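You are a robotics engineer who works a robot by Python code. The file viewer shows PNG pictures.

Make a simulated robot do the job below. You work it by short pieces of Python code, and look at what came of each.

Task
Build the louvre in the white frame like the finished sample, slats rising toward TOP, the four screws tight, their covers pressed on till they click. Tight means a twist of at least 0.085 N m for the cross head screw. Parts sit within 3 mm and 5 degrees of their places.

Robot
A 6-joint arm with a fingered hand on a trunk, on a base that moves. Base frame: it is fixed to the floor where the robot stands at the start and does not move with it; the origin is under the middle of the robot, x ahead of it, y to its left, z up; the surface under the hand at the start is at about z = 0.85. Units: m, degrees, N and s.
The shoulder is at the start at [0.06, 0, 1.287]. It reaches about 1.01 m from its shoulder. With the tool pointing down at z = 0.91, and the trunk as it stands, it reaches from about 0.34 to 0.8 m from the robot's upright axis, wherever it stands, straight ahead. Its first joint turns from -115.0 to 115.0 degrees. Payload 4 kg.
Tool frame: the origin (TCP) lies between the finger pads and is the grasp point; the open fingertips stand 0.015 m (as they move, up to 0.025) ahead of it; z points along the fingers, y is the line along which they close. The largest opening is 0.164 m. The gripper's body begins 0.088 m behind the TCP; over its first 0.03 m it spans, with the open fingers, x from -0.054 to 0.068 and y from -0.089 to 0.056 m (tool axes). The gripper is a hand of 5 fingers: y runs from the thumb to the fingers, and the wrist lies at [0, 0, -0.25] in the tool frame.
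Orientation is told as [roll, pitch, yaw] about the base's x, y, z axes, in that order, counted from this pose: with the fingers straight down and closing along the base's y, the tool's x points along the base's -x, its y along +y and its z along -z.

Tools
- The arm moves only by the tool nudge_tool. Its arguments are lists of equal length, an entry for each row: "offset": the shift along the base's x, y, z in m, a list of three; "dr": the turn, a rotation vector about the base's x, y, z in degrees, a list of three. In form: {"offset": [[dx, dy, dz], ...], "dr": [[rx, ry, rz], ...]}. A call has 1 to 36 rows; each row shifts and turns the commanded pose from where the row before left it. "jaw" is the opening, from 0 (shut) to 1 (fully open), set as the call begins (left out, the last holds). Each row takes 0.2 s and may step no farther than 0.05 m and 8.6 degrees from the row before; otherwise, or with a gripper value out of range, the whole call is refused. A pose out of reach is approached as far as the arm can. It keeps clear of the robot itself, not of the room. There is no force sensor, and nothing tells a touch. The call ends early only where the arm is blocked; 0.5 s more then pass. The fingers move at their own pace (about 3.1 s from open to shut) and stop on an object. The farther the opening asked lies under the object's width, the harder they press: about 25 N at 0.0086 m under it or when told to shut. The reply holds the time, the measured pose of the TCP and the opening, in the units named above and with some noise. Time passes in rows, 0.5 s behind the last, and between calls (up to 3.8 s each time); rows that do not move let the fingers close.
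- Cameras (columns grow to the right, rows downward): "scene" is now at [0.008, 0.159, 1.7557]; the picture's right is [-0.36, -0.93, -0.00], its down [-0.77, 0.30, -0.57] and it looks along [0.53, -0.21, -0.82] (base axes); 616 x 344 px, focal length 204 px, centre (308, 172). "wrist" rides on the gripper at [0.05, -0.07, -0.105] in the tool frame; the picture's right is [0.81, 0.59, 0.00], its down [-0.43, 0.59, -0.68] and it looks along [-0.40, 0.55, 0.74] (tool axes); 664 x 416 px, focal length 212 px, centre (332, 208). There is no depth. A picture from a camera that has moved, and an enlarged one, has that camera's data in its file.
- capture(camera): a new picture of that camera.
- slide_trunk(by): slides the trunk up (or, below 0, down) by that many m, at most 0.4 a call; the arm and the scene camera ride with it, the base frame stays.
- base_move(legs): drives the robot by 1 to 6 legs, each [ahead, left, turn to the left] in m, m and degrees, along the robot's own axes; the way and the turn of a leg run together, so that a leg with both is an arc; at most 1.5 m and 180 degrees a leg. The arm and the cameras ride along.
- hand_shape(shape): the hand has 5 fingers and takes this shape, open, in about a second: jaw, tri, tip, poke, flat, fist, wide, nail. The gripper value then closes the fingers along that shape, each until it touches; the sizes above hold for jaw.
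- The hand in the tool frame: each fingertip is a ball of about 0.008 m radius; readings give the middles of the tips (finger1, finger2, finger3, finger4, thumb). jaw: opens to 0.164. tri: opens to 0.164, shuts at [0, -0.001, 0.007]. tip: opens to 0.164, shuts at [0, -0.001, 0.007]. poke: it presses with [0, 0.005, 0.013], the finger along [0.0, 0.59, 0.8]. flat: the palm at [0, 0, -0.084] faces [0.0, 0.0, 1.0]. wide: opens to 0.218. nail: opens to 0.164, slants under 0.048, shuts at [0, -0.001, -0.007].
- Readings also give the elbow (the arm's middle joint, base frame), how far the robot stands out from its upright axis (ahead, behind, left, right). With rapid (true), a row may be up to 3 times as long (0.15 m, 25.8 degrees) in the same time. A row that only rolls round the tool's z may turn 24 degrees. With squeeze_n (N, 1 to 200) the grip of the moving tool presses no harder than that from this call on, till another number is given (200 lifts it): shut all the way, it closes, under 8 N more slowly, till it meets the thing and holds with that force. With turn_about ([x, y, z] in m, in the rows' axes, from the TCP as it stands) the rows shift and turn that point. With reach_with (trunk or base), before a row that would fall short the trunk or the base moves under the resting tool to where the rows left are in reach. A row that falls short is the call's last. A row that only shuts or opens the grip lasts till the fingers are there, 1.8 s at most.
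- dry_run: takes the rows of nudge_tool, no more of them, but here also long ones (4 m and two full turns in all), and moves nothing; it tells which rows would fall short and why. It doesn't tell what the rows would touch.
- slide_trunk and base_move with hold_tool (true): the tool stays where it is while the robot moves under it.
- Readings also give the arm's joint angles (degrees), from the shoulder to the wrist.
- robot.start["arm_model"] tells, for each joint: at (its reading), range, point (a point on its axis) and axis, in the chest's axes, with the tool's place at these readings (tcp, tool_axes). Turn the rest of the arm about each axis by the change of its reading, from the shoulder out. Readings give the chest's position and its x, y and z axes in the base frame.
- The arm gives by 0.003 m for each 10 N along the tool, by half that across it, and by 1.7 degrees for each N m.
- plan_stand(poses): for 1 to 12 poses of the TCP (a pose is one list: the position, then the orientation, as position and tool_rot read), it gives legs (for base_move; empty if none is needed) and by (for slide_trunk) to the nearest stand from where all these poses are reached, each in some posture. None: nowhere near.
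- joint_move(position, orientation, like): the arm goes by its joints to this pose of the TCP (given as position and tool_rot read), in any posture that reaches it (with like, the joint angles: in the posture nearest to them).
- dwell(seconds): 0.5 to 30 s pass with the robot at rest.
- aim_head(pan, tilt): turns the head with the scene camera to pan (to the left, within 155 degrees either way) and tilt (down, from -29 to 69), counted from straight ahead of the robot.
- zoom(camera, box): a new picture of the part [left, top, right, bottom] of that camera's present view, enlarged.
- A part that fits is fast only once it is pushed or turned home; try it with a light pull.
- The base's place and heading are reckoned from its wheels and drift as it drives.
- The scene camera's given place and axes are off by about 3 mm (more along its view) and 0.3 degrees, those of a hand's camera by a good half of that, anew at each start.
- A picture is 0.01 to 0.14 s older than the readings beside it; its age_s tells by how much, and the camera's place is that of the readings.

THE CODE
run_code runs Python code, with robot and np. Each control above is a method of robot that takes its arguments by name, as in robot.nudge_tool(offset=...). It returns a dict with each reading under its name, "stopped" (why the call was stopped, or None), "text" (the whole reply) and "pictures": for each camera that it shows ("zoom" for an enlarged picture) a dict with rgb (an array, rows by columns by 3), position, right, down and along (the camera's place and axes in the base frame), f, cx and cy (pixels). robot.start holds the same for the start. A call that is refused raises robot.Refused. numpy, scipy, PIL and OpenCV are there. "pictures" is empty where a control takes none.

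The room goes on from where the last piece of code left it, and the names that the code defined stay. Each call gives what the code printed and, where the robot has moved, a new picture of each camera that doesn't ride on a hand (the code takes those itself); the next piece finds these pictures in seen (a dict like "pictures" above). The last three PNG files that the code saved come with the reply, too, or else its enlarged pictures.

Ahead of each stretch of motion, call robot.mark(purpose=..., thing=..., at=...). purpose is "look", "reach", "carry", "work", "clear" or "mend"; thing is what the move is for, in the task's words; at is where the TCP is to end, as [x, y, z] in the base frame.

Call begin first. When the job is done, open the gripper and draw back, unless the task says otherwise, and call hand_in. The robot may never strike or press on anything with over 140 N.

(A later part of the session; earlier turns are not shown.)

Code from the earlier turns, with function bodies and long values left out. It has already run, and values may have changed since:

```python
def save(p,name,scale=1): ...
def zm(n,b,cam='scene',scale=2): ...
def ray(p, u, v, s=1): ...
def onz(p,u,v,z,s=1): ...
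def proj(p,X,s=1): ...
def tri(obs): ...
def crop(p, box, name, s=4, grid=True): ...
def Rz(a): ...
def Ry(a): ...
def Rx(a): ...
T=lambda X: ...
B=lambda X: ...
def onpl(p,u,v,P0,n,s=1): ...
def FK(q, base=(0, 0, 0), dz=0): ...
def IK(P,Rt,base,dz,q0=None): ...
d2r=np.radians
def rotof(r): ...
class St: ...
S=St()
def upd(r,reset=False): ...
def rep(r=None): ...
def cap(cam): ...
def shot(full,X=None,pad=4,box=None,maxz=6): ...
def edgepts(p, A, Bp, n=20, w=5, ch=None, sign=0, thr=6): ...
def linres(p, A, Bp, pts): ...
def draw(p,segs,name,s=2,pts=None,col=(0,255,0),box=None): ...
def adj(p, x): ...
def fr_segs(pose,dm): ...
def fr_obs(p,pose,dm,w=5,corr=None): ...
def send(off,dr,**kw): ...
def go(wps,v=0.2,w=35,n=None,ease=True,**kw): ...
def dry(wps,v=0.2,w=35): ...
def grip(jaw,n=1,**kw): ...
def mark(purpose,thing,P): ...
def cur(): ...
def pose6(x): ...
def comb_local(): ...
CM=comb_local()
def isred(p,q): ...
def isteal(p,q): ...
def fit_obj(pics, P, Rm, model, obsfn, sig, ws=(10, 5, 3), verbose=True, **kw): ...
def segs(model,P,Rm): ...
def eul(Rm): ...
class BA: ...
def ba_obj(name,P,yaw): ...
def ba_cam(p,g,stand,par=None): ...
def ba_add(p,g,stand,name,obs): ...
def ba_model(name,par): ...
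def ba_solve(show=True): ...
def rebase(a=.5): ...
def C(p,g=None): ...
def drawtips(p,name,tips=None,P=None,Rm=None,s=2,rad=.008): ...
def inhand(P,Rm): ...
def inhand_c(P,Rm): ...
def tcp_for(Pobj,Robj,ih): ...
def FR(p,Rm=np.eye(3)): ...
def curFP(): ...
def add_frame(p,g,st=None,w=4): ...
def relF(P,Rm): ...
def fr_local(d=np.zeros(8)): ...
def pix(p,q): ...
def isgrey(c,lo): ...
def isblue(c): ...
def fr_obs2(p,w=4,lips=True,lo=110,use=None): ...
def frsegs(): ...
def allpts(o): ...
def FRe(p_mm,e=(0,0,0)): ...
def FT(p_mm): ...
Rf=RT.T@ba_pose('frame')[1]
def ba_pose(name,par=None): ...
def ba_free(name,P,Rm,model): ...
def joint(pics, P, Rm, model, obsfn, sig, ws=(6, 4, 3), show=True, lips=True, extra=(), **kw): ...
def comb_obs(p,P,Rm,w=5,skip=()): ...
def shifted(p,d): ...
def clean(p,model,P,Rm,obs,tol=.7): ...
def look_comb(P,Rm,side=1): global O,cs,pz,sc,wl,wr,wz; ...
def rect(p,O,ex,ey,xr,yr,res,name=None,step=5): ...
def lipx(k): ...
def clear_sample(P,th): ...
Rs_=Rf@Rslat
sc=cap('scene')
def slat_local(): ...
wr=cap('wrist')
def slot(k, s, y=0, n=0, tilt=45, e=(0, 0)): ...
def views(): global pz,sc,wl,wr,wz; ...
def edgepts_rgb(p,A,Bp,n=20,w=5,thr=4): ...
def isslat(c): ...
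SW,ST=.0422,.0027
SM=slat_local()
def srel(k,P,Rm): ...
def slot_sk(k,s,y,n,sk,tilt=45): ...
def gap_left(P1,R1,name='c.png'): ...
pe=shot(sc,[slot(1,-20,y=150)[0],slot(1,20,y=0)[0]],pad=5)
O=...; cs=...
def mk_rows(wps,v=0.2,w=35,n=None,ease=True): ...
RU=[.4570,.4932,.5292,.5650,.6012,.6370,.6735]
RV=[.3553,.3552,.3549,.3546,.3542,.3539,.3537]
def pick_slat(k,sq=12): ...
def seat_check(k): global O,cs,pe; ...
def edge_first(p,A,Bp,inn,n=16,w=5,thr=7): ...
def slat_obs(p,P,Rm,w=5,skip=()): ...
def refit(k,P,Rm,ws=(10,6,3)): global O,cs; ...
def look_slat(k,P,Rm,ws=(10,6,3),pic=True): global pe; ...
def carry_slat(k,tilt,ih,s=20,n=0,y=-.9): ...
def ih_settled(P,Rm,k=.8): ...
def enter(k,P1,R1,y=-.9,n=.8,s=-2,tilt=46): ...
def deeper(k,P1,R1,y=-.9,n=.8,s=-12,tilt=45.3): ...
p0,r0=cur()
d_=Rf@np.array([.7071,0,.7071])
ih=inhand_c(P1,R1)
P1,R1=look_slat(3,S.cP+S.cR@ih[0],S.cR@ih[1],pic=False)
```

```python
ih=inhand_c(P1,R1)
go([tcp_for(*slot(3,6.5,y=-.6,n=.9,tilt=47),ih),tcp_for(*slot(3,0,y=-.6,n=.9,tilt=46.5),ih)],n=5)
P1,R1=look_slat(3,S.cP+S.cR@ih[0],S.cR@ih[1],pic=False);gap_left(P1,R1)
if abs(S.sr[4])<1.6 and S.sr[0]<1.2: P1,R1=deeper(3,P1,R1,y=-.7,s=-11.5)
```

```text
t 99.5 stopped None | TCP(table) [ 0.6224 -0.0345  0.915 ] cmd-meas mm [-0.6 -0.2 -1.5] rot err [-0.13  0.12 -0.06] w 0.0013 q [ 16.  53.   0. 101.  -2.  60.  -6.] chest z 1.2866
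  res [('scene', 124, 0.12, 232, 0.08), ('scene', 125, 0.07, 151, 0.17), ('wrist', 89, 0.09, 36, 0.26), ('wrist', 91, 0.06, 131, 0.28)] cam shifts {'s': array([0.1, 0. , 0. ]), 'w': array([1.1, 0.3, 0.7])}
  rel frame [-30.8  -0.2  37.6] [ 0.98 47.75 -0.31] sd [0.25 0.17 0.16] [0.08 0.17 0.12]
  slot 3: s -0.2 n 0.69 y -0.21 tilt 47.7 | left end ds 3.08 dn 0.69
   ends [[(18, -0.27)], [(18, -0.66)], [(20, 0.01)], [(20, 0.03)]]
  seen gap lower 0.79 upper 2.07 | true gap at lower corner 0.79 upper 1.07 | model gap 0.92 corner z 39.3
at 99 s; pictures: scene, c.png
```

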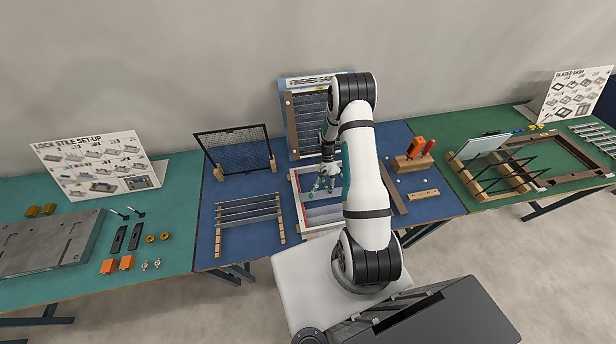

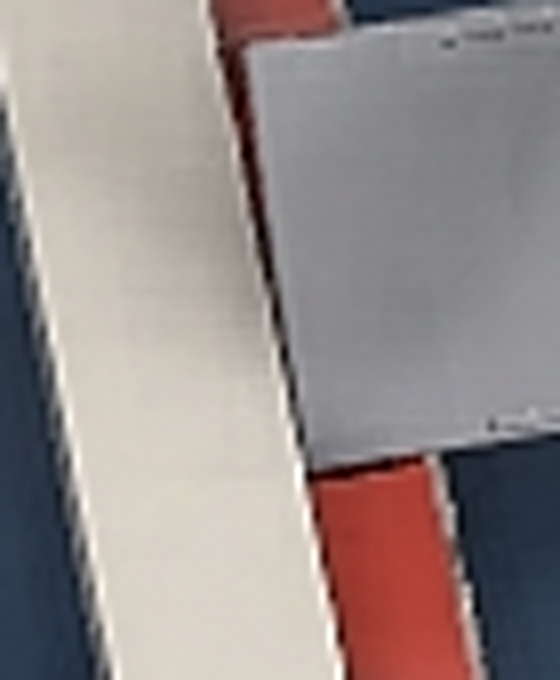

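```python
ih=inhand_c(P1,R1)
go([tcp_for(*slot(3,-2,y=-.85,n=.6,tilt=47,e=(.2,0)),ih),tcp_for(*slot(3,-5,y=-.85,n=.6,tilt=46.5),ih)],n=4)
P1,R1=look_slat(3,S.cP+S.cR@ih[0],S.cR@ih[1],pic=False);gap_left(P1,R1)
if abs(S.sr[4])<1.8 and S.sr[0]<-3: P1,R1=deeper(3,P1,R1,y=-.75,s=-11.5)
```

```text
t 100.8 stopped None | TCP(table) [ 0.6178 -0.034   0.9106] cmd-meas mm [-0.1 -0.6  0.1] rot err [-0.22 -0.12 -0.19] w 0.002 q [ 15.  52.   0. 103.  -3.  58.  -5.] chest z 1.2866
  res [('scene', 116, 0.12, 227, 0.09), ('scene', 115, 0.1, 144, 0.19), ('wrist', 84, 0.09, 36, 0.27), ('wrist', 84, 0.1, 135, 0.26)] cam shifts {'s': array([0.1, 0. , 0. ]), 'w': array([1. , 0.7, 0.1])}
  rel frame [-35.3  -0.9  33.8] [-0.21 45.71 -0.55] sd [0.26 0.16 0.17] [0.08 0.18 0.13]
  slot 3: s -6.0 n 0.24 y -0.89 tilt 45.7 | left end ds 0.46 dn 0.99
   ends [[(16, -0.15)], [(17, -0.46)], [(18, 0.02)], [(19, 0.05)]]
  seen gap lower 0.94 upper 1.96 | true gap at lower corner 1.46 upper 1.29 | model gap 1.54 corner z 33.5
t 102.1 stopped None | TCP(table) [ 0.6153 -0.0346  0.9076] cmd-meas mm [-1.3  0.3 -1. ] rot err [-0.08 -0.03  0.03] w 0.0016 q [ 15.  52.   0. 104.  -3.  57.  -5.] chest z 1.2866
  res [('scene', 111, 0.12, 225, 0.08), ('scene', 116, 0.09, 157, 0.18), ('wrist', 79, 0.09, 37, 0.34), ('wrist', 82, 0.09, 134, 0.26)] cam shifts {'s': array([ 0.1, -0. , -0. ]), 'w': array([0.2, 1. , 0.3])}
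  rel frame [-38.1  -0.7  30.3] [ 0.37 45.   -0.5 ] sd [0.26 0.17 0.18] [0.09 0.19 0.13]
  slot 3: s -10.5 n 0.75 y -0.67 tilt 45.0 | left end ds 1.86 dn 0.91
   ends [[(15, -0.13)], [(15, -0.49)], [(15, 0.05)], [(15, 0.09)]]
t 104.0 stopped None | TCP(table) [ 0.6155 -0.0346  0.9079] cmd-meas mm [-1.5  0.3 -1.3] rot err [-0.08 -0.03  0.03] w 0.011 q [ 15.  52.   0. 104.  -3.  57.  -5.] chest z 1.2866
  res [('scene', 103, 0.3, 232, 0.12), ('scene', 105, 0.36, 166, 0.15), ('wrist', 80, 0.09, 41, 0.29), ('wrist', 78, 0.15, 131, 0.26)] cam shifts {'s': array([ 0.1, -0.1, -0.1]), 'w': array([0.1, 0.9, 0.3])}
  rel frame [-57.7   0.   14. ] [-0.05 45.31  0.02] sd [0.23 1.   0.21] [0.15 0.18 0.15]
  slot 3: s -35.9 n -1.61 y 0.00 tilt 45.3 | left end ds -0.15 dn -0.03
at 104 s; pictures: scene, c.png, a.png, b.png
```

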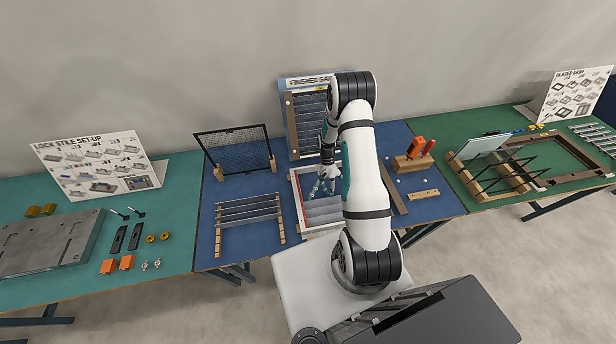

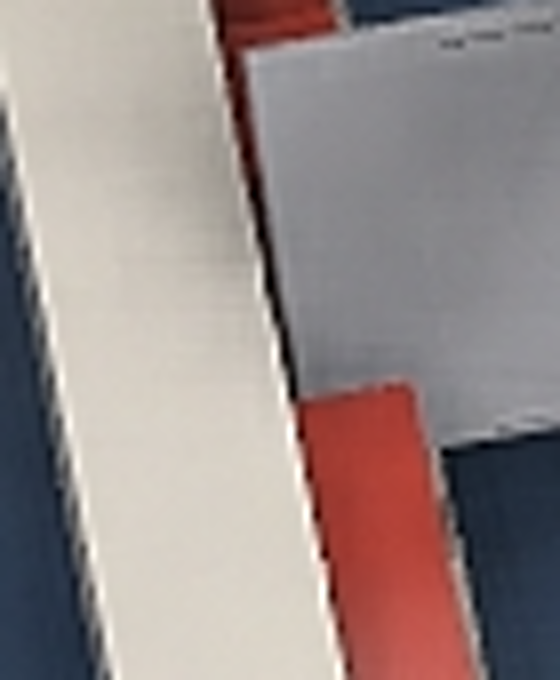

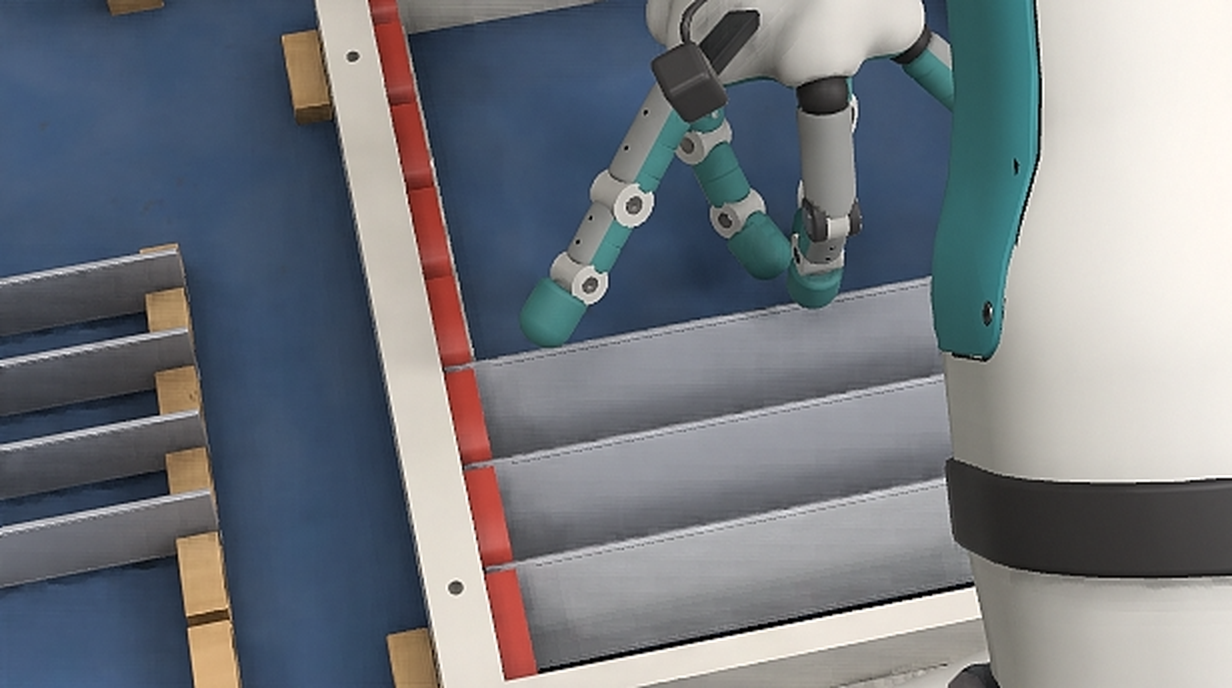

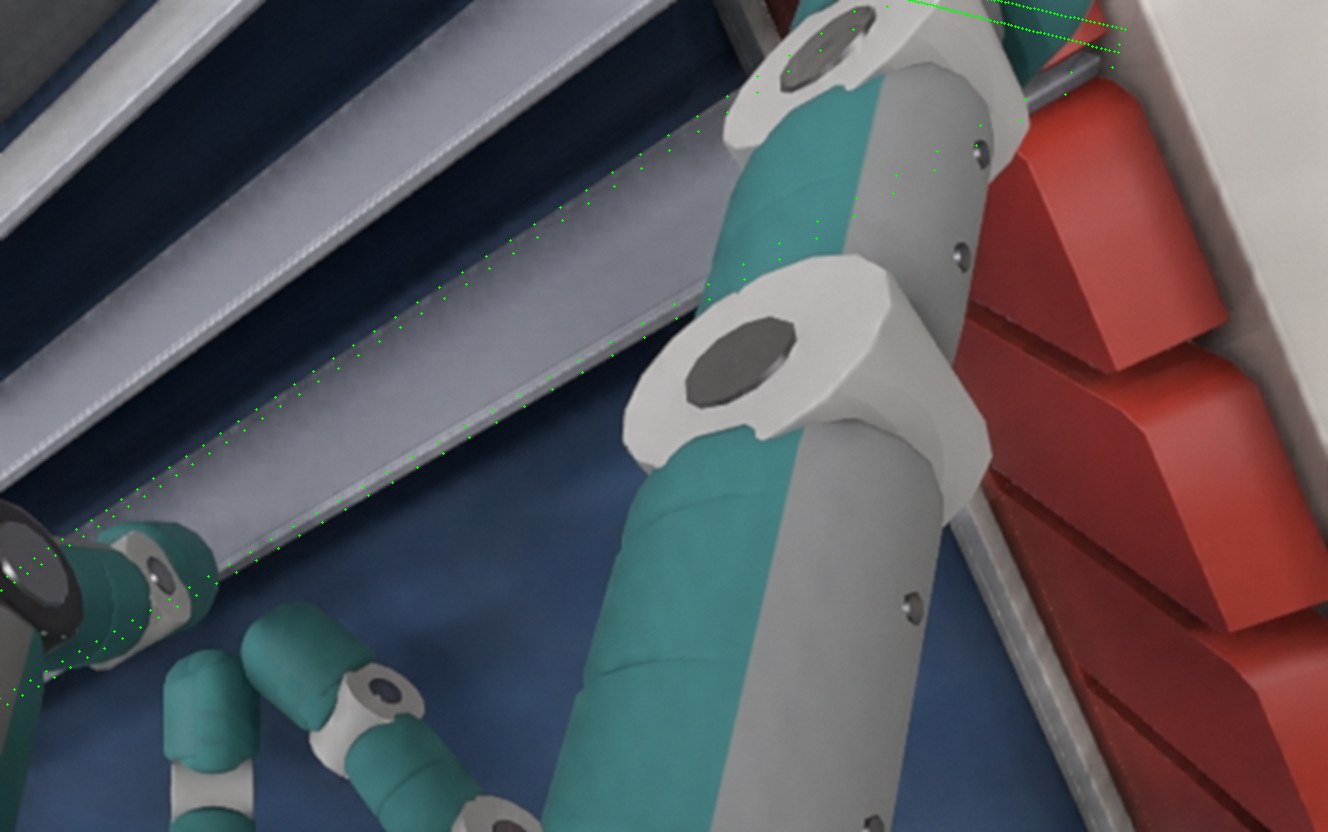

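```python
def pick_slat(k,sq=22,lean=0,depth=8):
    Rg=Ry(d2r(-lean))@Rs_;Pg=np.array([RU[k-1]+.0003,RV[k-1]-.0005,.897-depth/1000])-Rg[:,2]*.0068
    mark('reach','slat %d in the rack'%k,Pg);p0,r0=cur()
    back=-r0[:,2];th=np.degrees(np.arctan2(back[0],back[2]))
    m1=p0+back*.008+[-.004,.004,.02]
    go([(m1,r0),([.6*p0[0]+.4*Pg[0],.12,.955],Ry(d2r(th*.5-lean*.5))@Rs_),(Pg+[0,-.03,.05],Ry(d2r(th*.05-lean*.95))@Rs_),(Pg+[0,0,.022],Rg),(Pg,Rg)],v=.2,jaw=.12)
    r=grip(0,n=2,squeeze_n=sq);print(r['fingertips'])
    return (Rg.T@(np.array([RU[k-1],RV[k-1],.897-SW])-Pg),Rg.T@Rf)
def carry_slat(k,tilt,ih,s=20,n=0,y=-.7):
    tg=tcp_for(*slot(k,s,y=y,n=n,tilt=tilt),ih);mark('carry','slat %d into its slots'%k,tg[0]);p0,r0=cur()
    m1=p0+[0,0,.03];m2=p0+[.15*(tg[0][0]-p0[0]),-.04,.066];m3=np.array([p0[0]+.8*(tg[0][0]-p0[0]),.05,.962])
    return go([(m1,r0),(m2,Ry(d2r(4))@r0),(m3,Ry(d2r(tilt*.75))@r0),tg],v=.18,w=35)
def toolang(): b=-T(S.R[:,2]);return round(float(np.degrees(np.arctan2(b[0],b[2]))),1)
ihp=pick_slat(4,lean=12);print(ihp[0])
carry_slat(4,46,ihp,s=20,n=1)
P1,R1=look_slat(4,S.P+S.R@ihp[0],S.R@ihp[1],ws=(14,10,6,3));gap_left(P1,R1);print(inhand(P1,R1)[0],toolang(),S.r['fingertips'])
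```

```text
t 108.1 stopped None | TCP(table) [0.5649 0.3536 0.8958] cmd-meas mm [-1.   0.5 -0.1] rot err [ 0.07 -0.2  -0.1 ] w 0.0183 q [-43.  44.   0. 119. -44.  14.  95.] chest z 1.2865
t 109.8 stopped None | TCP(table) [0.5646 0.3536 0.8955] cmd-meas mm [-0.7  0.5  0.2] rot err [ 0.07 -0.2  -0.1 ] w 0.0004 q [-43.  44.   0. 119. -44.  14.  95.] chest z 1.2865
[[0.1004, -0.0332, -0.0013], [0.0067, 0.0061, 0.007], [-0.0052, 0.0058, 0.007], [-0.1012, -0.033, -0.0012], [0.0002, -0.0059, 0.0053]]
[ 0.0005 -0.0074  0.0402]
t 114.2 stopped None | TCP(table) [ 0.6838 -0.0367  0.9325] cmd-meas mm [-0.8  0.2 -1.4] rot err [-0.04  0.2   0.03] w 0.0005 q [15. 55.  0. 91. -3. 67. -3.] chest z 1.286
  res [('scene', 133, 0.1, 216, 0.09), ('scene', 136, 0.1, 136, 0.19), ('wrist', 80, 0.15, 47, 0.34), ('wrist', 74, 0.1, 131, 0.18)] cam shifts {'s': array([0.1, 0. , 0.1]), 'w': array([0.4, 0.9, 2.1])}
  rel frame [30.6 -0.4 55.3] [ 0.14 45.22 -0.66] sd [0.34 0.15 0.17] [0.08 0.21 0.13]
  slot 4: s 26.2 n 2.06 y -0.38 tilt 45.2 | left end ds 1.56 dn 1.19
   ends [[(19, -0.13)], [(20, -0.2)], [(8, 0.11)], [(7, 0.13)]]
  seen gap lower 1.71 upper 3.13 | true gap at lower corner 0.88 upper 1.17 | model gap 0.97 corner z 55.6
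[ 0.0009 -0.0052  0.0359] 33.8 [[0.0988, -0.0319, 0.0004], [0.0067, 0.0061, 0.007], [-0.0052, 0.0058, 0.007], [-0.0996, -0.0331, -0.0002], [0.0002, -0.0059, 0.0053]]
at 114 s; pictures: scene, b.png, c.png
```

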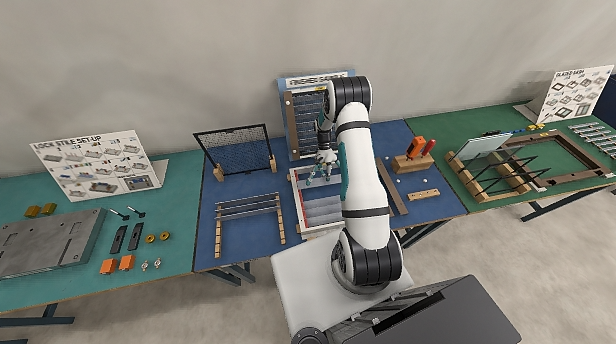

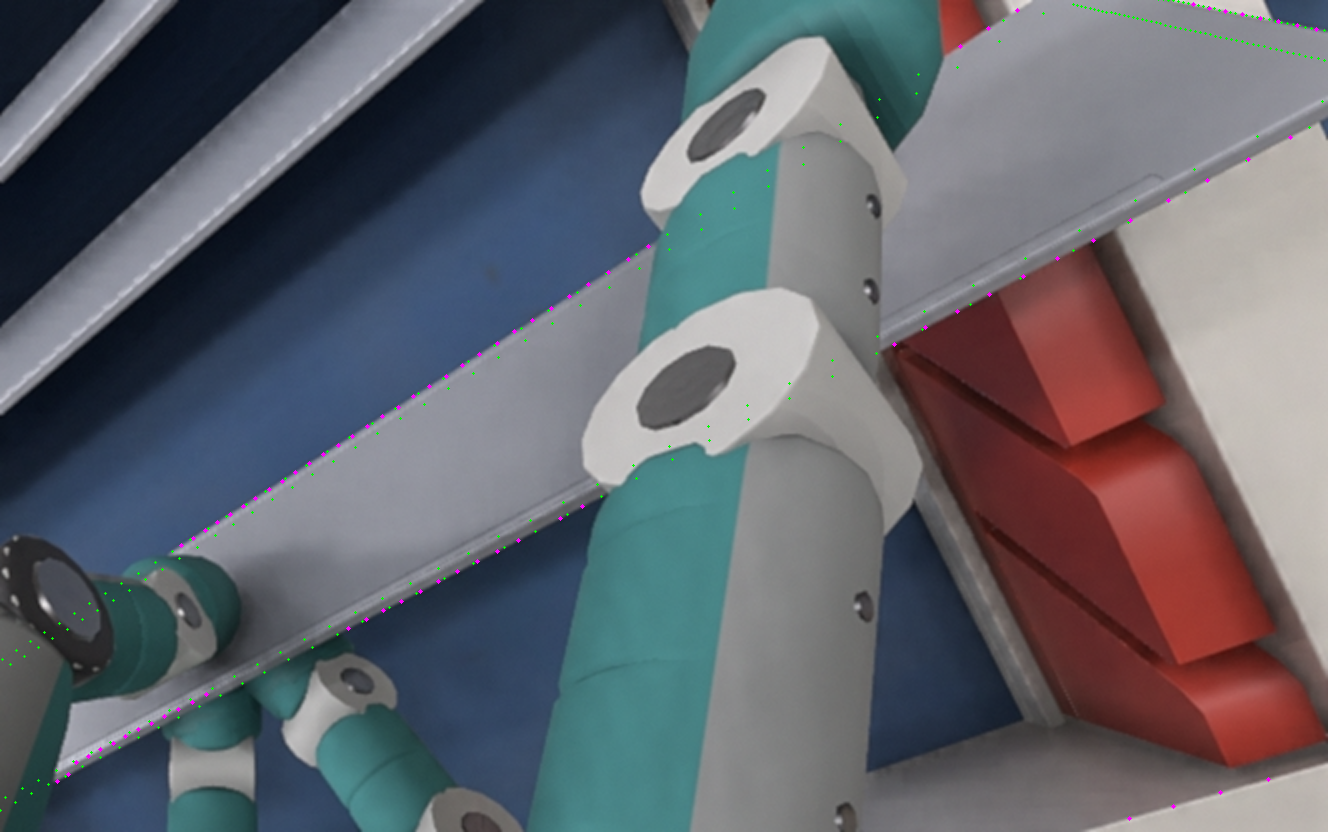

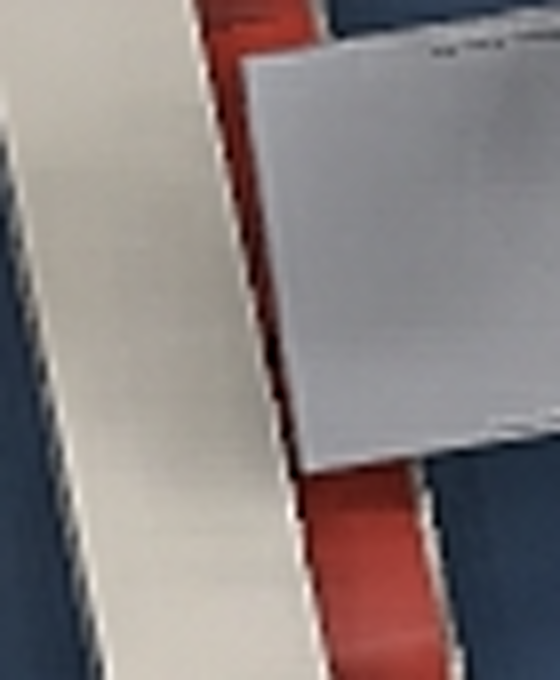

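```python
YC=-.72
def servo(k,P1,R1,steps=(15.5,8.5,1,-5,-11),first=False,tilt=45.8,nn=.7,release=True):
    for s in steps:
        s0,n0,y0,t0,ds,dn=S.sr
        if s0<s+2: continue
        ih=ih_settled(P1,R1) if first else inhand_c(P1,R1); first=False
        g=1 if s0>13 else .75
        e=(np.degrees(ds/146.8)*(1-g),-np.degrees(dn/146.8)*(1-g)); tl=tilt if abs(t0-tilt)>1.2 else t0
        w=[tcp_for(*slot(k,s0-.35*(s0-s),y=YC,n=nn,tilt=tl,e=e),ih),tcp_for(*slot(k,s,y=YC,n=nn,tilt=tl,e=e),ih)]
        go(w,n=4 if s0-s>8 else 3)
        P1,R1=look_slat(k,S.cP+S.cR@ih[0],S.cR@ih[1],pic=False);gap_left(P1,R1)
        s1,n1,y1,t1,ds,dn=S.sr
        if abs(ds)>3.2 or s1>s+2.5 or (s1>13 and (abs(y1-YC)>.9)) or (s1<13 and s1>3 and abs(n1-nn)+abs(dn)>3):
            print('CHECK');draw(cs[2],segs(SM,P1,R1),'b.png',pts=allpts(O[2]));return P1,R1,False
    if release and S.sr[0]<-8.5:
        mark('clear','slat %d in its slots'%k,cur()[0]);grip(0.07,n=3);seat_view(k)
    return P1,R1,True
def seat_view(k):
    global pe
    views();pe=shot(sc,[slot(k,-20,y=150)[0],slot(k,20,y=0)[0]],pad=5);c=ba_cam(pe,'S5',None)
    P,Rm=slot(k,-39.3,n=.7,y=YC);draw(c,[segs(SM,P,Rm)[4]],'a.png');save(wr,'b.png',2)
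print(SM[4][0])
P1,R1,ok=servo(4,P1,R1,first=True)
```

```text
top1
t 115.5 stopped None | TCP(table) [ 0.6756 -0.0368  0.9256] cmd-meas mm [-1.3  0.2  0.1] rot err [ 0.05  0.3  -0.01] w 0.0 q [14. 56.  0. 92. -3. 66. -3.] chest z 1.286
  res [('scene', 133, 0.11, 224, 0.09), ('scene', 133, 0.07, 144, 0.19), ('wrist', 73, 0.11, 38, 0.31), ('wrist', 75, 0.11, 118, 0.15)] cam shifts {'s': array([ 0.1, -0. ,  0. ]), 'w': array([0.1, 0.4, 0.7])}
  rel frame [23.  -0.7 48.8] [ 0.03 45.18  0.19] sd [0.35 0.15 0.18] [0.08 0.22 0.14]
  slot 4: s 16.2 n 1.27 y -0.71 tilt 45.2 | left end ds -0.26 dn -0.34
   ends [[(20, -0.09)], [(20, -0.21)], [(7, 0.1)], [(6, 0.13)]]
  seen gap lower 1.76 upper 2.44 | true gap at lower corner 1.50 upper 0.79 | model gap 1.28 corner z 48.9
t 116.6 stopped None | TCP(table) [ 0.669  -0.0362  0.9207] cmd-meas mm [-0.6 -0.3 -0.1] rot err [ 0.03  0.3  -0.18] w 0.0001 q [14. 56.  0. 93. -3. 65. -3.] chest z 1.286
  res [('scene', 132, 0.12, 221, 0.09), ('scene', 134, 0.1, 148, 0.2), ('wrist', 72, 0.11, 31, 0.38), ('wrist', 74, 0.1, 106, 0.17)] cam shifts {'s': array([ 0.1,  0. , -0. ]), 'w': array([-0.1, -0.1,  0.8])}
  rel frame [16.3 -1.3 44. ] [-0.05 45.17  0.13] sd [0.31 0.15 0.18] [0.08 0.21 0.14]
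  slot 4: s 8.1 n -0.06 y -1.26 tilt 45.2 | left end ds -0.34 dn -0.23
   ends [[(20, -0.17)], [(20, -0.27)], [(7, 0.18)], [(6, 0.13)]]
  seen gap lower 2.00 upper 2.80 | true gap at lower corner 2.12 upper 1.56 | model gap 1.84 corner z 43.9
t 117.7 stopped None | TCP(table) [ 0.6652 -0.0351  0.9158] cmd-meas mm [-1.2 -1.  -0.7] rot err [ 0.06  0.2  -0.29] w 0.0 q [14. 56.  0. 94. -3. 64. -3.] chest z 1.286
  res [('scene', 134, 0.11, 229, 0.1), ('scene', 133, 0.07, 149, 0.24), ('wrist', 75, 0.09, 29, 0.35), ('wrist', 74, 0.07, 103, 0.13)] cam shifts {'s': array([ 0.1, -0. ,  0. ]), 'w': array([0.1, 0.1, 0.1])}
  rel frame [12.1 -0.3 38.6] [-0.18 45.11 -0.22] sd [0.3  0.16 0.17] [0.08 0.2  0.13]
  slot 4: s 1.4 n 0.82 y -0.27 tilt 45.1 | left end ds -0.06 dn 0.39
   ends [[(19, -0.07)], [(20, -0.39)], [(10, 0.06)], [(9, 0.07)]]
  seen gap lower 0.87 upper 1.25 | true gap at lower corner 1.11 upper 0.05 | model gap 0.85 corner z 38.3
t 118.8 stopped None | TCP(table) [ 0.6608 -0.0367  0.9106] cmd-meas mm [-1.4  0.2  0. ] rot err [ 0.15  0.3  -0.22] w 0.0 q [14. 56.  0. 95. -3. 63. -3.] chest z 1.286
  res [('scene', 123, 0.11, 234, 0.13), ('scene', 124, 0.08, 160, 0.24), ('wrist', 75, 0.07, 22, 0.21), ('wrist', 74, 0.09, 101, 0.16)] cam shifts {'s': array([ 0.1, -0. ,  0. ]), 'w': array([0.8, 0.9, 0.1])}
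  rel frame [ 7.4 -0.8 34.4] [-0.49 45.17 -0.1 ] sd [0.29 0.17 0.18] [0.08 0.2  0.14]
  slot 4: s -5.0 n 0.44 y -0.80 tilt 45.2 | left end ds -1.07 dn 0.17
   ends [[(15, -0.03)], [(16, -0.39)], [(10, 0.1)], [(9, 0.11)]]
  seen gap lower 0.92 upper 1.30 | true gap at lower corner 1.54 upper 0.47 | model gap 1.38 corner z 33.6
t 119.9 stopped None | TCP(table) [ 0.6577 -0.0363  0.9059] cmd-meas mm [-2.4 -0.3  0.3] rot err [-0.09 -0.    0.09] w 0.0 q [15. 56.  0. 95. -3. 63. -3.] chest z 1.286
  res [('scene', 119, 0.11, 231, 0.12), ('scene', 120, 0.06, 162, 0.27), ('wrist', 76, 0.06, 23, 0.2), ('wrist', 72, 0.08, 98, 0.15)] cam shifts {'s': array([ 0.1, -0.1,  0. ]), 'w': array([ 1.3,  0.3, -0.4])}
  rel frame [ 3.4 -0.3 30. ] [-0.19 45.85 -0.27] sd [0.28 0.19 0.17] [0.08 0.2  0.14]
  slot 4: s -10.9 n 0.74 y -0.32 tilt 45.9 | left end ds -0.02 dn 0.47
   ends [[(12, -0.25)], [(12, -0.35)], [(11, 0.05)], [(9, 0.03)]]
  seen gap lower 0.86 upper 0.83 | true gap at lower corner 1.69 upper -0.00 | model gap 0.90 corner z 29.7
t 121.7 stopped None | TCP(table) [ 0.6579 -0.0363  0.9061] cmd-meas mm [-2.6 -0.3  0.1] rot err [-0.09 -0.   -0.01] w 0.0103 q [15. 56.  0. 95. -3. 63. -3.] chest z 1.286
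at 122 s; pictures: scene, c.png, a.png, b.png
```

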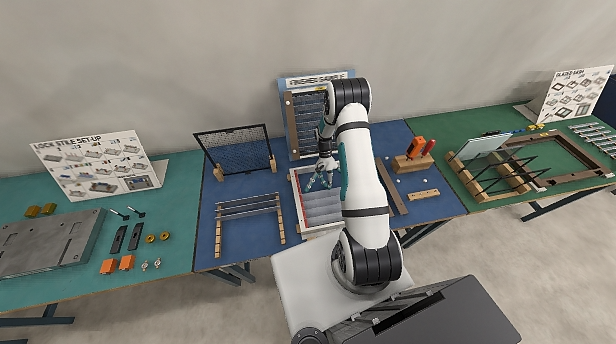

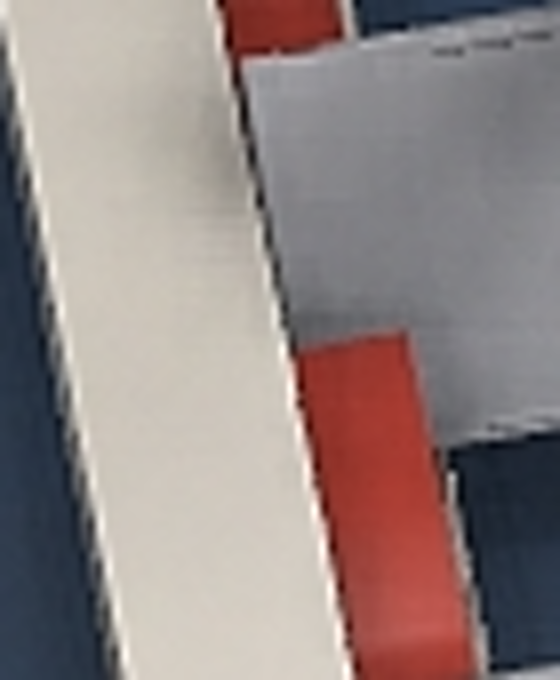

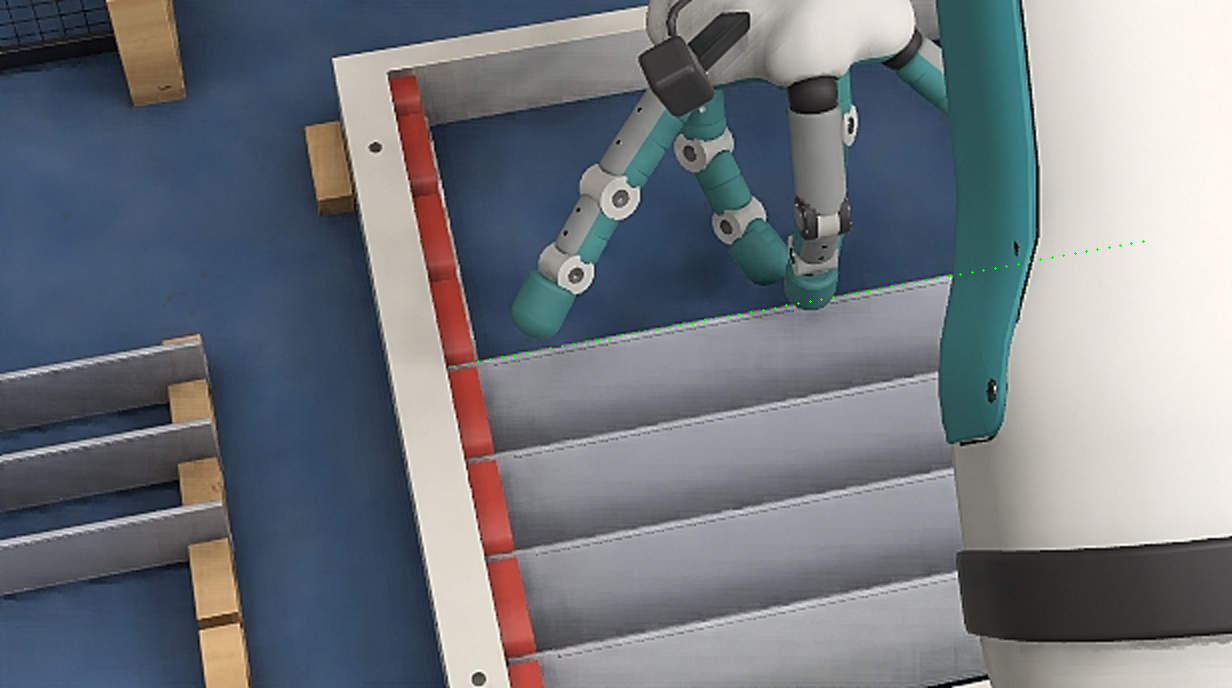

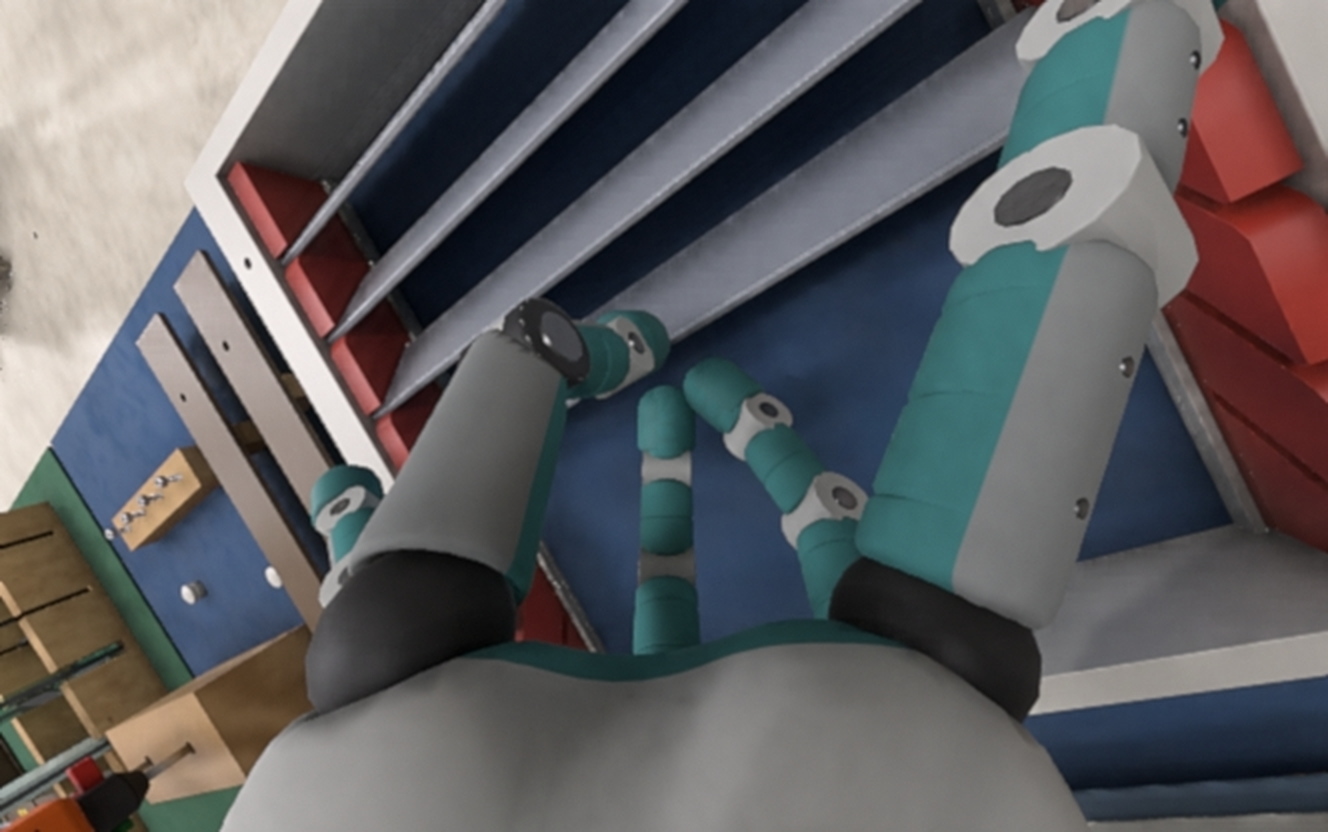

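```python
def fix_ih(ihp,d=.004): return (ihp[0]+ihp[1][:,2]*d,ihp[1])
ihp=fix_ih(pick_slat(5,lean=17,depth=7.5))
carry_slat(5,46,ihp,s=20,n=1)
P1,R1=look_slat(5,S.P+S.R@ihp[0],S.R@ihp[1],ws=(14,10,6,3));gap_left(P1,R1);print(inhand(P1,R1)[0],ihp[0],toolang(),S.r['fingertips'])
```

```text
t 125.8 stopped None | TCP(table) [0.6006 0.3541 0.896 ] cmd-meas mm [-1.1 -0.4  0. ] rot err [0.11 0.2  0.01] w 0.0192 q [-42.  45.   0. 118. -64.  15. 113.] chest z 1.2867
t 127.3 stopped None | TCP(table) [0.5998 0.3527 0.8967] cmd-meas mm [-0.3  1.  -0.7] rot err [0.11 0.1  0.11] w 0.0002 q [-42.  45.   0. 118. -63.  15. 113.] chest z 1.2867
[[0.1051, -0.034, -0.004], [0.006, 0.0063, 0.0063], [-0.0048, 0.0055, 0.0081], [-0.105, -0.0344, -0.0032], [-0.0003, -0.0072, 0.0063]]
t 131.8 stopped None | TCP(table) [ 0.7238 -0.0373  0.9299] cmd-meas mm [-2.1  0.4 -0.9] rot err [-0.01  0.2   0.01] w 0.0002 q [14. 57.  0. 86. -2. 66. -3.] chest z 1.2867
  res [('scene', 137, 0.15, 228, 0.15), ('scene', 136, 0.15, 123, 0.25), ('wrist', 82, 0.09, 46, 0.28), ('wrist', 83, 0.07, 107, 0.17)] cam shifts {'s': array([ 0.1, -0. , -0. ]), 'w': array([ 1. , -0.1, -0.3])}
  rel frame [71.1  0.4 48.1] [ 0.81 38.61 -1.42] sd [0.36 0.17 0.15] [0.08 0.18 0.13]
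  slot 5: s 20.2 n 6.24 y 0.36 tilt 38.6 | left end ds 4.65 dn 2.35
   ends [[(19, 0.01)], [(19, -0.43)], [(14, 0.02)], [(13, 0.05)]]
  seen gap lower 0.63 upper 2.90 | true gap at lower corner -0.09 upper 1.22 | model gap 0.25 corner z 49.8
[ 0.0019 -0.0057  0.0391] [ 0.0004 -0.0093  0.0361] 28.8 [[0.0884, -0.0288, 0.0057], [0.006, 0.0063, 0.0063], [-0.0048, 0.0055, 0.0081], [-0.0893, -0.029, 0.0055], [-0.0003, -0.0072, 0.0063]]
at 132 s; pictures: scene, b.png, c.png
```

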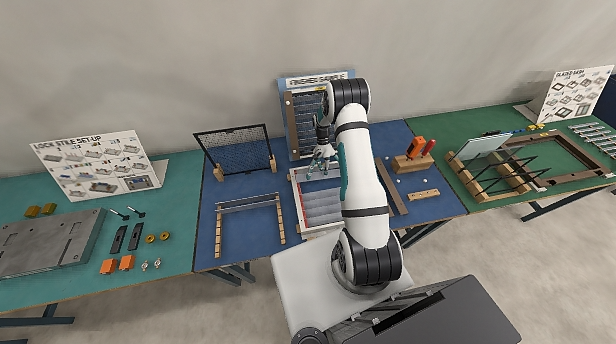

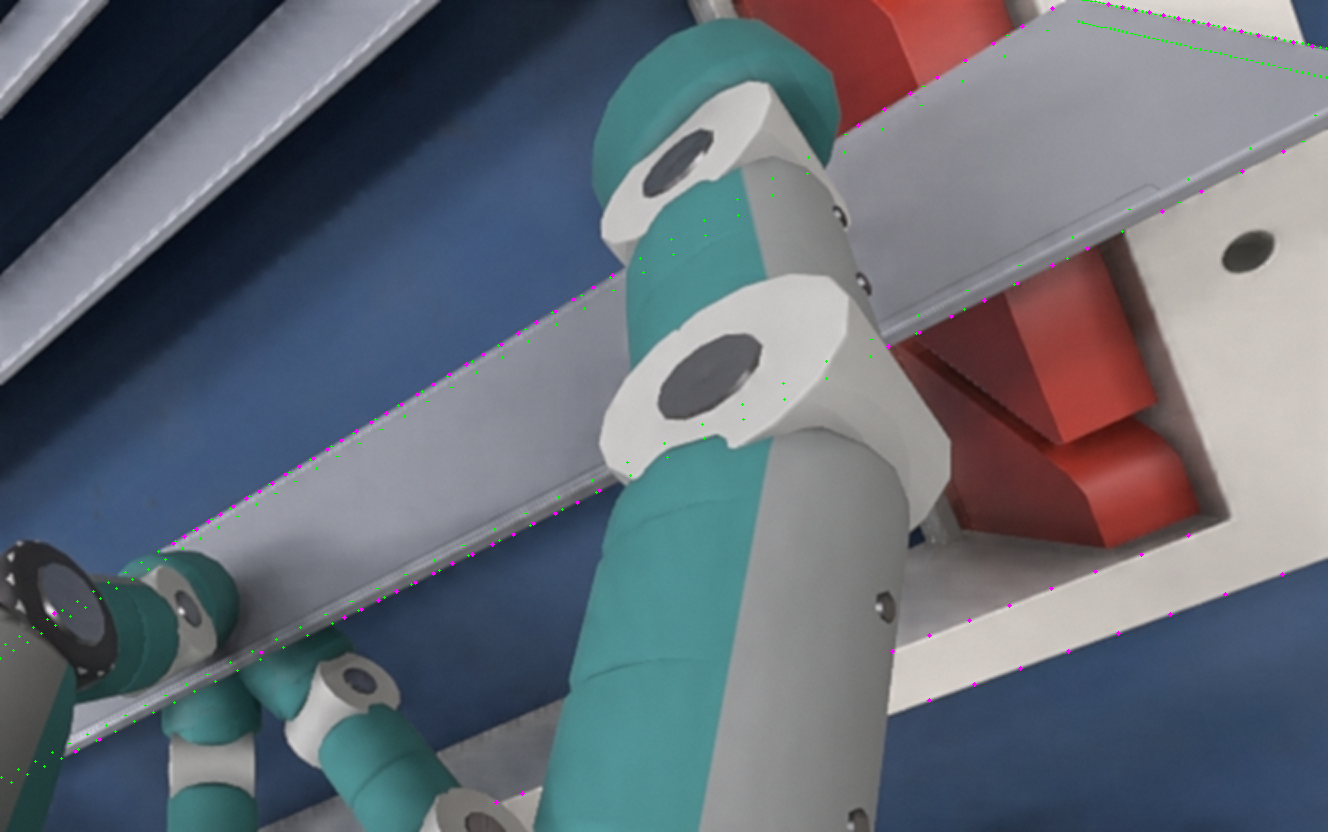

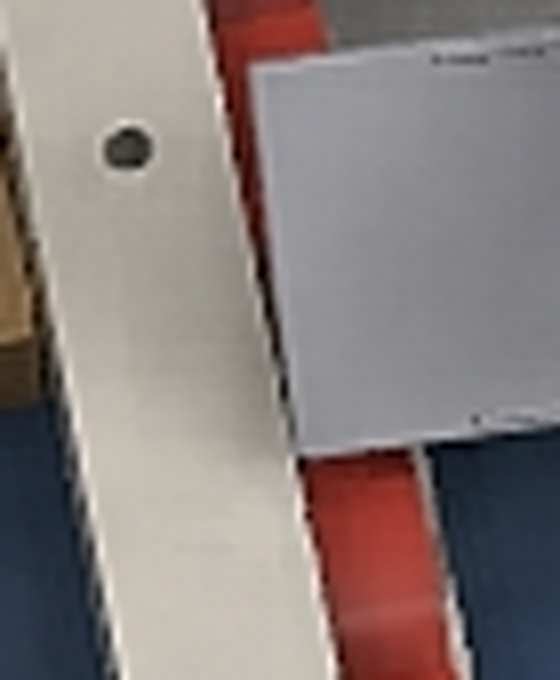

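```python
P1,R1=look_slat(5,P1,R1)
save(sc,'a.png',2)
```

```text
  res [('scene', 136, 0.16, 227, 0.14), ('scene', 136, 0.15, 128, 0.2), ('wrist', 82, 0.08, 46, 0.28), ('wrist', 83, 0.08, 107, 0.16)] cam shifts {'s': array([ 0.1, -0. , -0. ]), 'w': array([ 1.1, -0.1, -0.3])}
  rel frame [71.1  0.4 48.1] [ 0.81 38.62 -1.43] sd [0.34 0.17 0.19] [0.08 0.18 0.12]
  slot 5: s 20.2 n 6.29 y 0.40 tilt 38.6 | left end ds 4.65 dn 2.35
   ends [[(20, -0.03)], [(20, -0.41)], [(14, 0.02)], [(13, 0.06)]]
at 132 s; pictures: b.png, a.png
```

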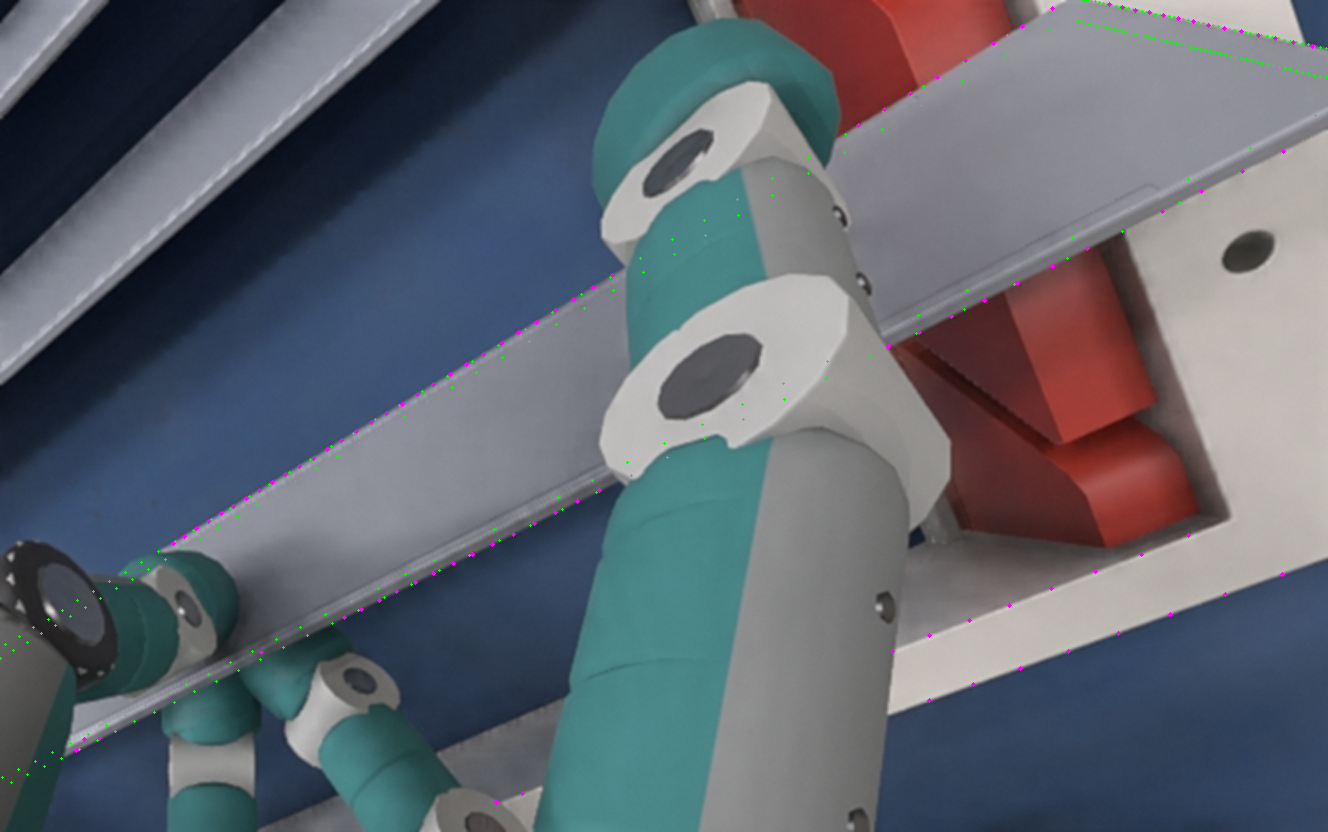

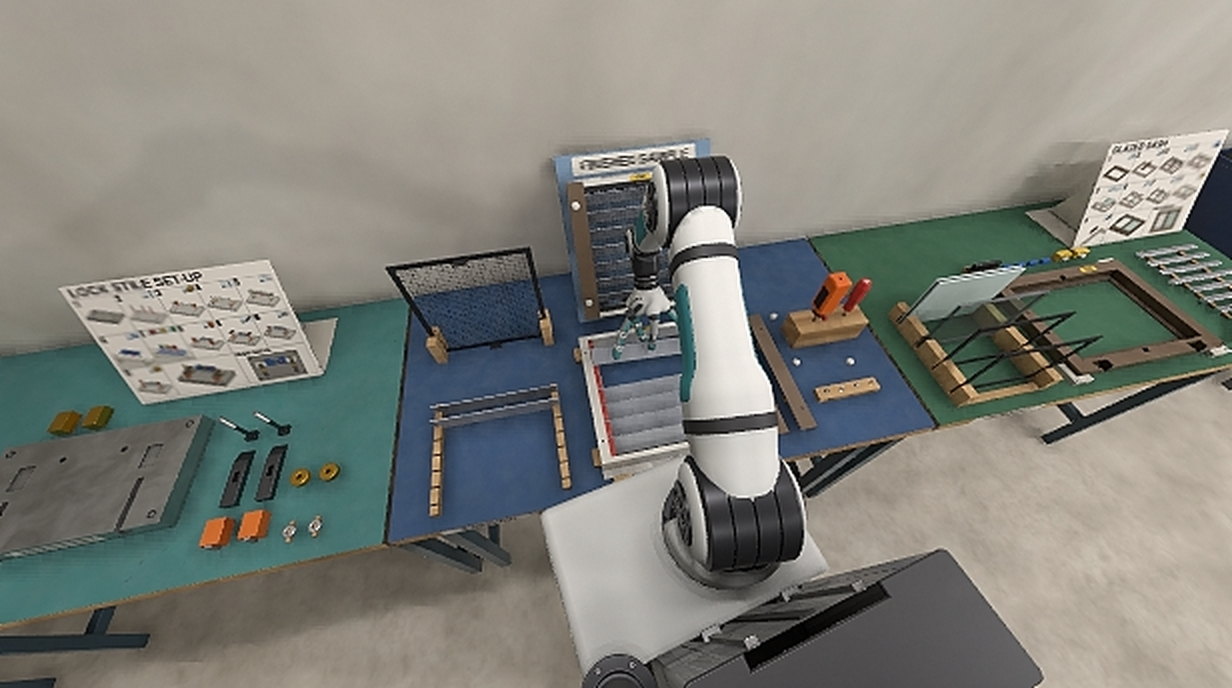

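```python
ih=ih_settled(P1,R1)
for s in (17,15.5,8.5,-11):
    tg=tcp_for(*slot(5,s,y=YC,n=.7,tilt=45.8),ih);b=-tg[1][:,2];th=np.degrees(np.arctan2(b[0],b[2]));print(s,tg[0],th,clear_sample(tg[0],th))
print(CM)
```

```text
17 [ 0.7202 -0.0371  0.9284] 36.183889197049794 [102.  64.  52.  48.  34.]
15.5 [ 0.7192 -0.0371  0.9274] 36.183889197049794 [102.  65.  53.  48.  35.]
8.5 [ 0.7142 -0.0371  0.9224] 36.183889197049794 [104.  67.  55.  50.  37.]
-11 [ 0.7004 -0.037   0.9086] 36.183889197049794 [110.  73.  61.  56.  42.]
[('top-1', array([-0.1555, -0.006 ,  0.039 ]), array([-0.1157, -0.006 ,  0.039 ])), ('top1', array([-0.1555,  0.006 ,  0.039 ]), array([-0.1157,  0.006 ,  0.039 ])), ('lip', array([-0.1147, -0.005 ,  0.039 ]), array([-0.1147,  0.005 ,  0.039 ])), ('top-1', array([-0.1027, -0.006 ,  0.039 ]), array([-0.074, -0.006,  0.039])), ('top1', array([-0.1027,  0.006 ,  0.039 ]), array([-0.074,  0.006,  0.039])), ('lip', array([-0.073, -0.005,  0.039]), array([-0.073,  0.005,  0.039])), ('top-1', array([-0.061, -0.006,  0.039]), array([-0.0322, -0.006 ,  0.039 ])), ('top1', array([-0.061,  0.006,  0.039]), array([-0.0322,  0.006 ,  0.039 ])), ('lip', array([-0.0312, -0.005 ,  0.039 ]), array([-0.0312,  0.005 ,  0.039 ])), ('top-1', array([-0.0192, -0.006 ,  0.039 ]), array([ 0.0096, -0.006 ,  0.039 ])), ('top1', array([-0.0192,  0.006 ,  0.039 ]), array([0.0096, 0.006 , 0.039 ])), ('lip', array([ 0.0106, -0.005 ,  0.039 ]), array([0.0106, 0.005 , 0.039 ])), ('top-1', array([ 0.0226, -0.006 ,  0.039 ]), array([ 0.0514, -0.006 ,  0.039 ])), ('top1', array([0.0226, 0.006 , 0.039 ]), array([0.0514, 0.006 , 0.039 ])), ('lip', array([ 0.0524, -0.005 ,  0.039 ]), array([0.0524, 0.005 , 0.039 ])), ('top-1', array([ 0.0644, -0.006 ,  0.039 ]), array([ 0.0931, -0.006 ,  0.039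 ])), ('top1', array([0.0644, 0.006 , 0.039 ]), array([0.0931, 0.006 , 0.039 ])), ('lip', array([ 0.0941, -0.005 ,  0.039 ]), array([0.0941, 0.005 , 0.039 ])), ('top-1', array([ 0.1061, -0.006 ,  0.039 ]), array([ 0.1349, -0.006 ,  0.039 ])), ('top1', array([0.1061, 0.006 , 0.039 ]), array([0.1349, 0.006 , 0.039 ])), ('lip', array([ 0.1359, -0.005 ,  0.039 ]), array([0.1359, 0.005 , 0.039 ])), ('top-1', array([ 0.1479, -0.006 ,  0.039 ]), array([ 0.1555, -0.006 ,  0.039 ])), ('top1', array([0.1479, 0.006 , 0.039 ]), array([0.1555, 0.006 , 0.039 ])), ('bot-1', array([-0.1535, -0.006 ,  0.    ]), array([ 0.1535, -0.006 ,  0.    ])), ('end', array([ 0.1565, -0.005 ,  0.039 ]), array([0.1565, 0.005 , 0.039 ])), ('v-1', array([ 0.1565, -0.006 ,  0.002 ]), array([ 0.1565, -0.006 ,  0.037 ])), ('v1', array([0.1565, 0.006 , 0.002 ]), array([0.1565, 0.006 , 0.037 ])), ('bot1', array([-0.1535,  0.006 ,  0.    ]), array([0.1535, 0.006 , 0.    ])), ('end', array([-0.1565, -0.005 ,  0.039 ]), array([-0.1565,  0.005 ,  0.039 ])), ('v-1', array([-0.1565, -0.006 ,  0.002 ]), array([-0.1565, -0.006 ,  0.037 ])), ('v1', array([-0.1565,  0.006 ,  0.002 ]), array([-0.1565,  0.006 ,  0.037 ]))]
at 132 s; pictures: none, as the robot has not moved
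```

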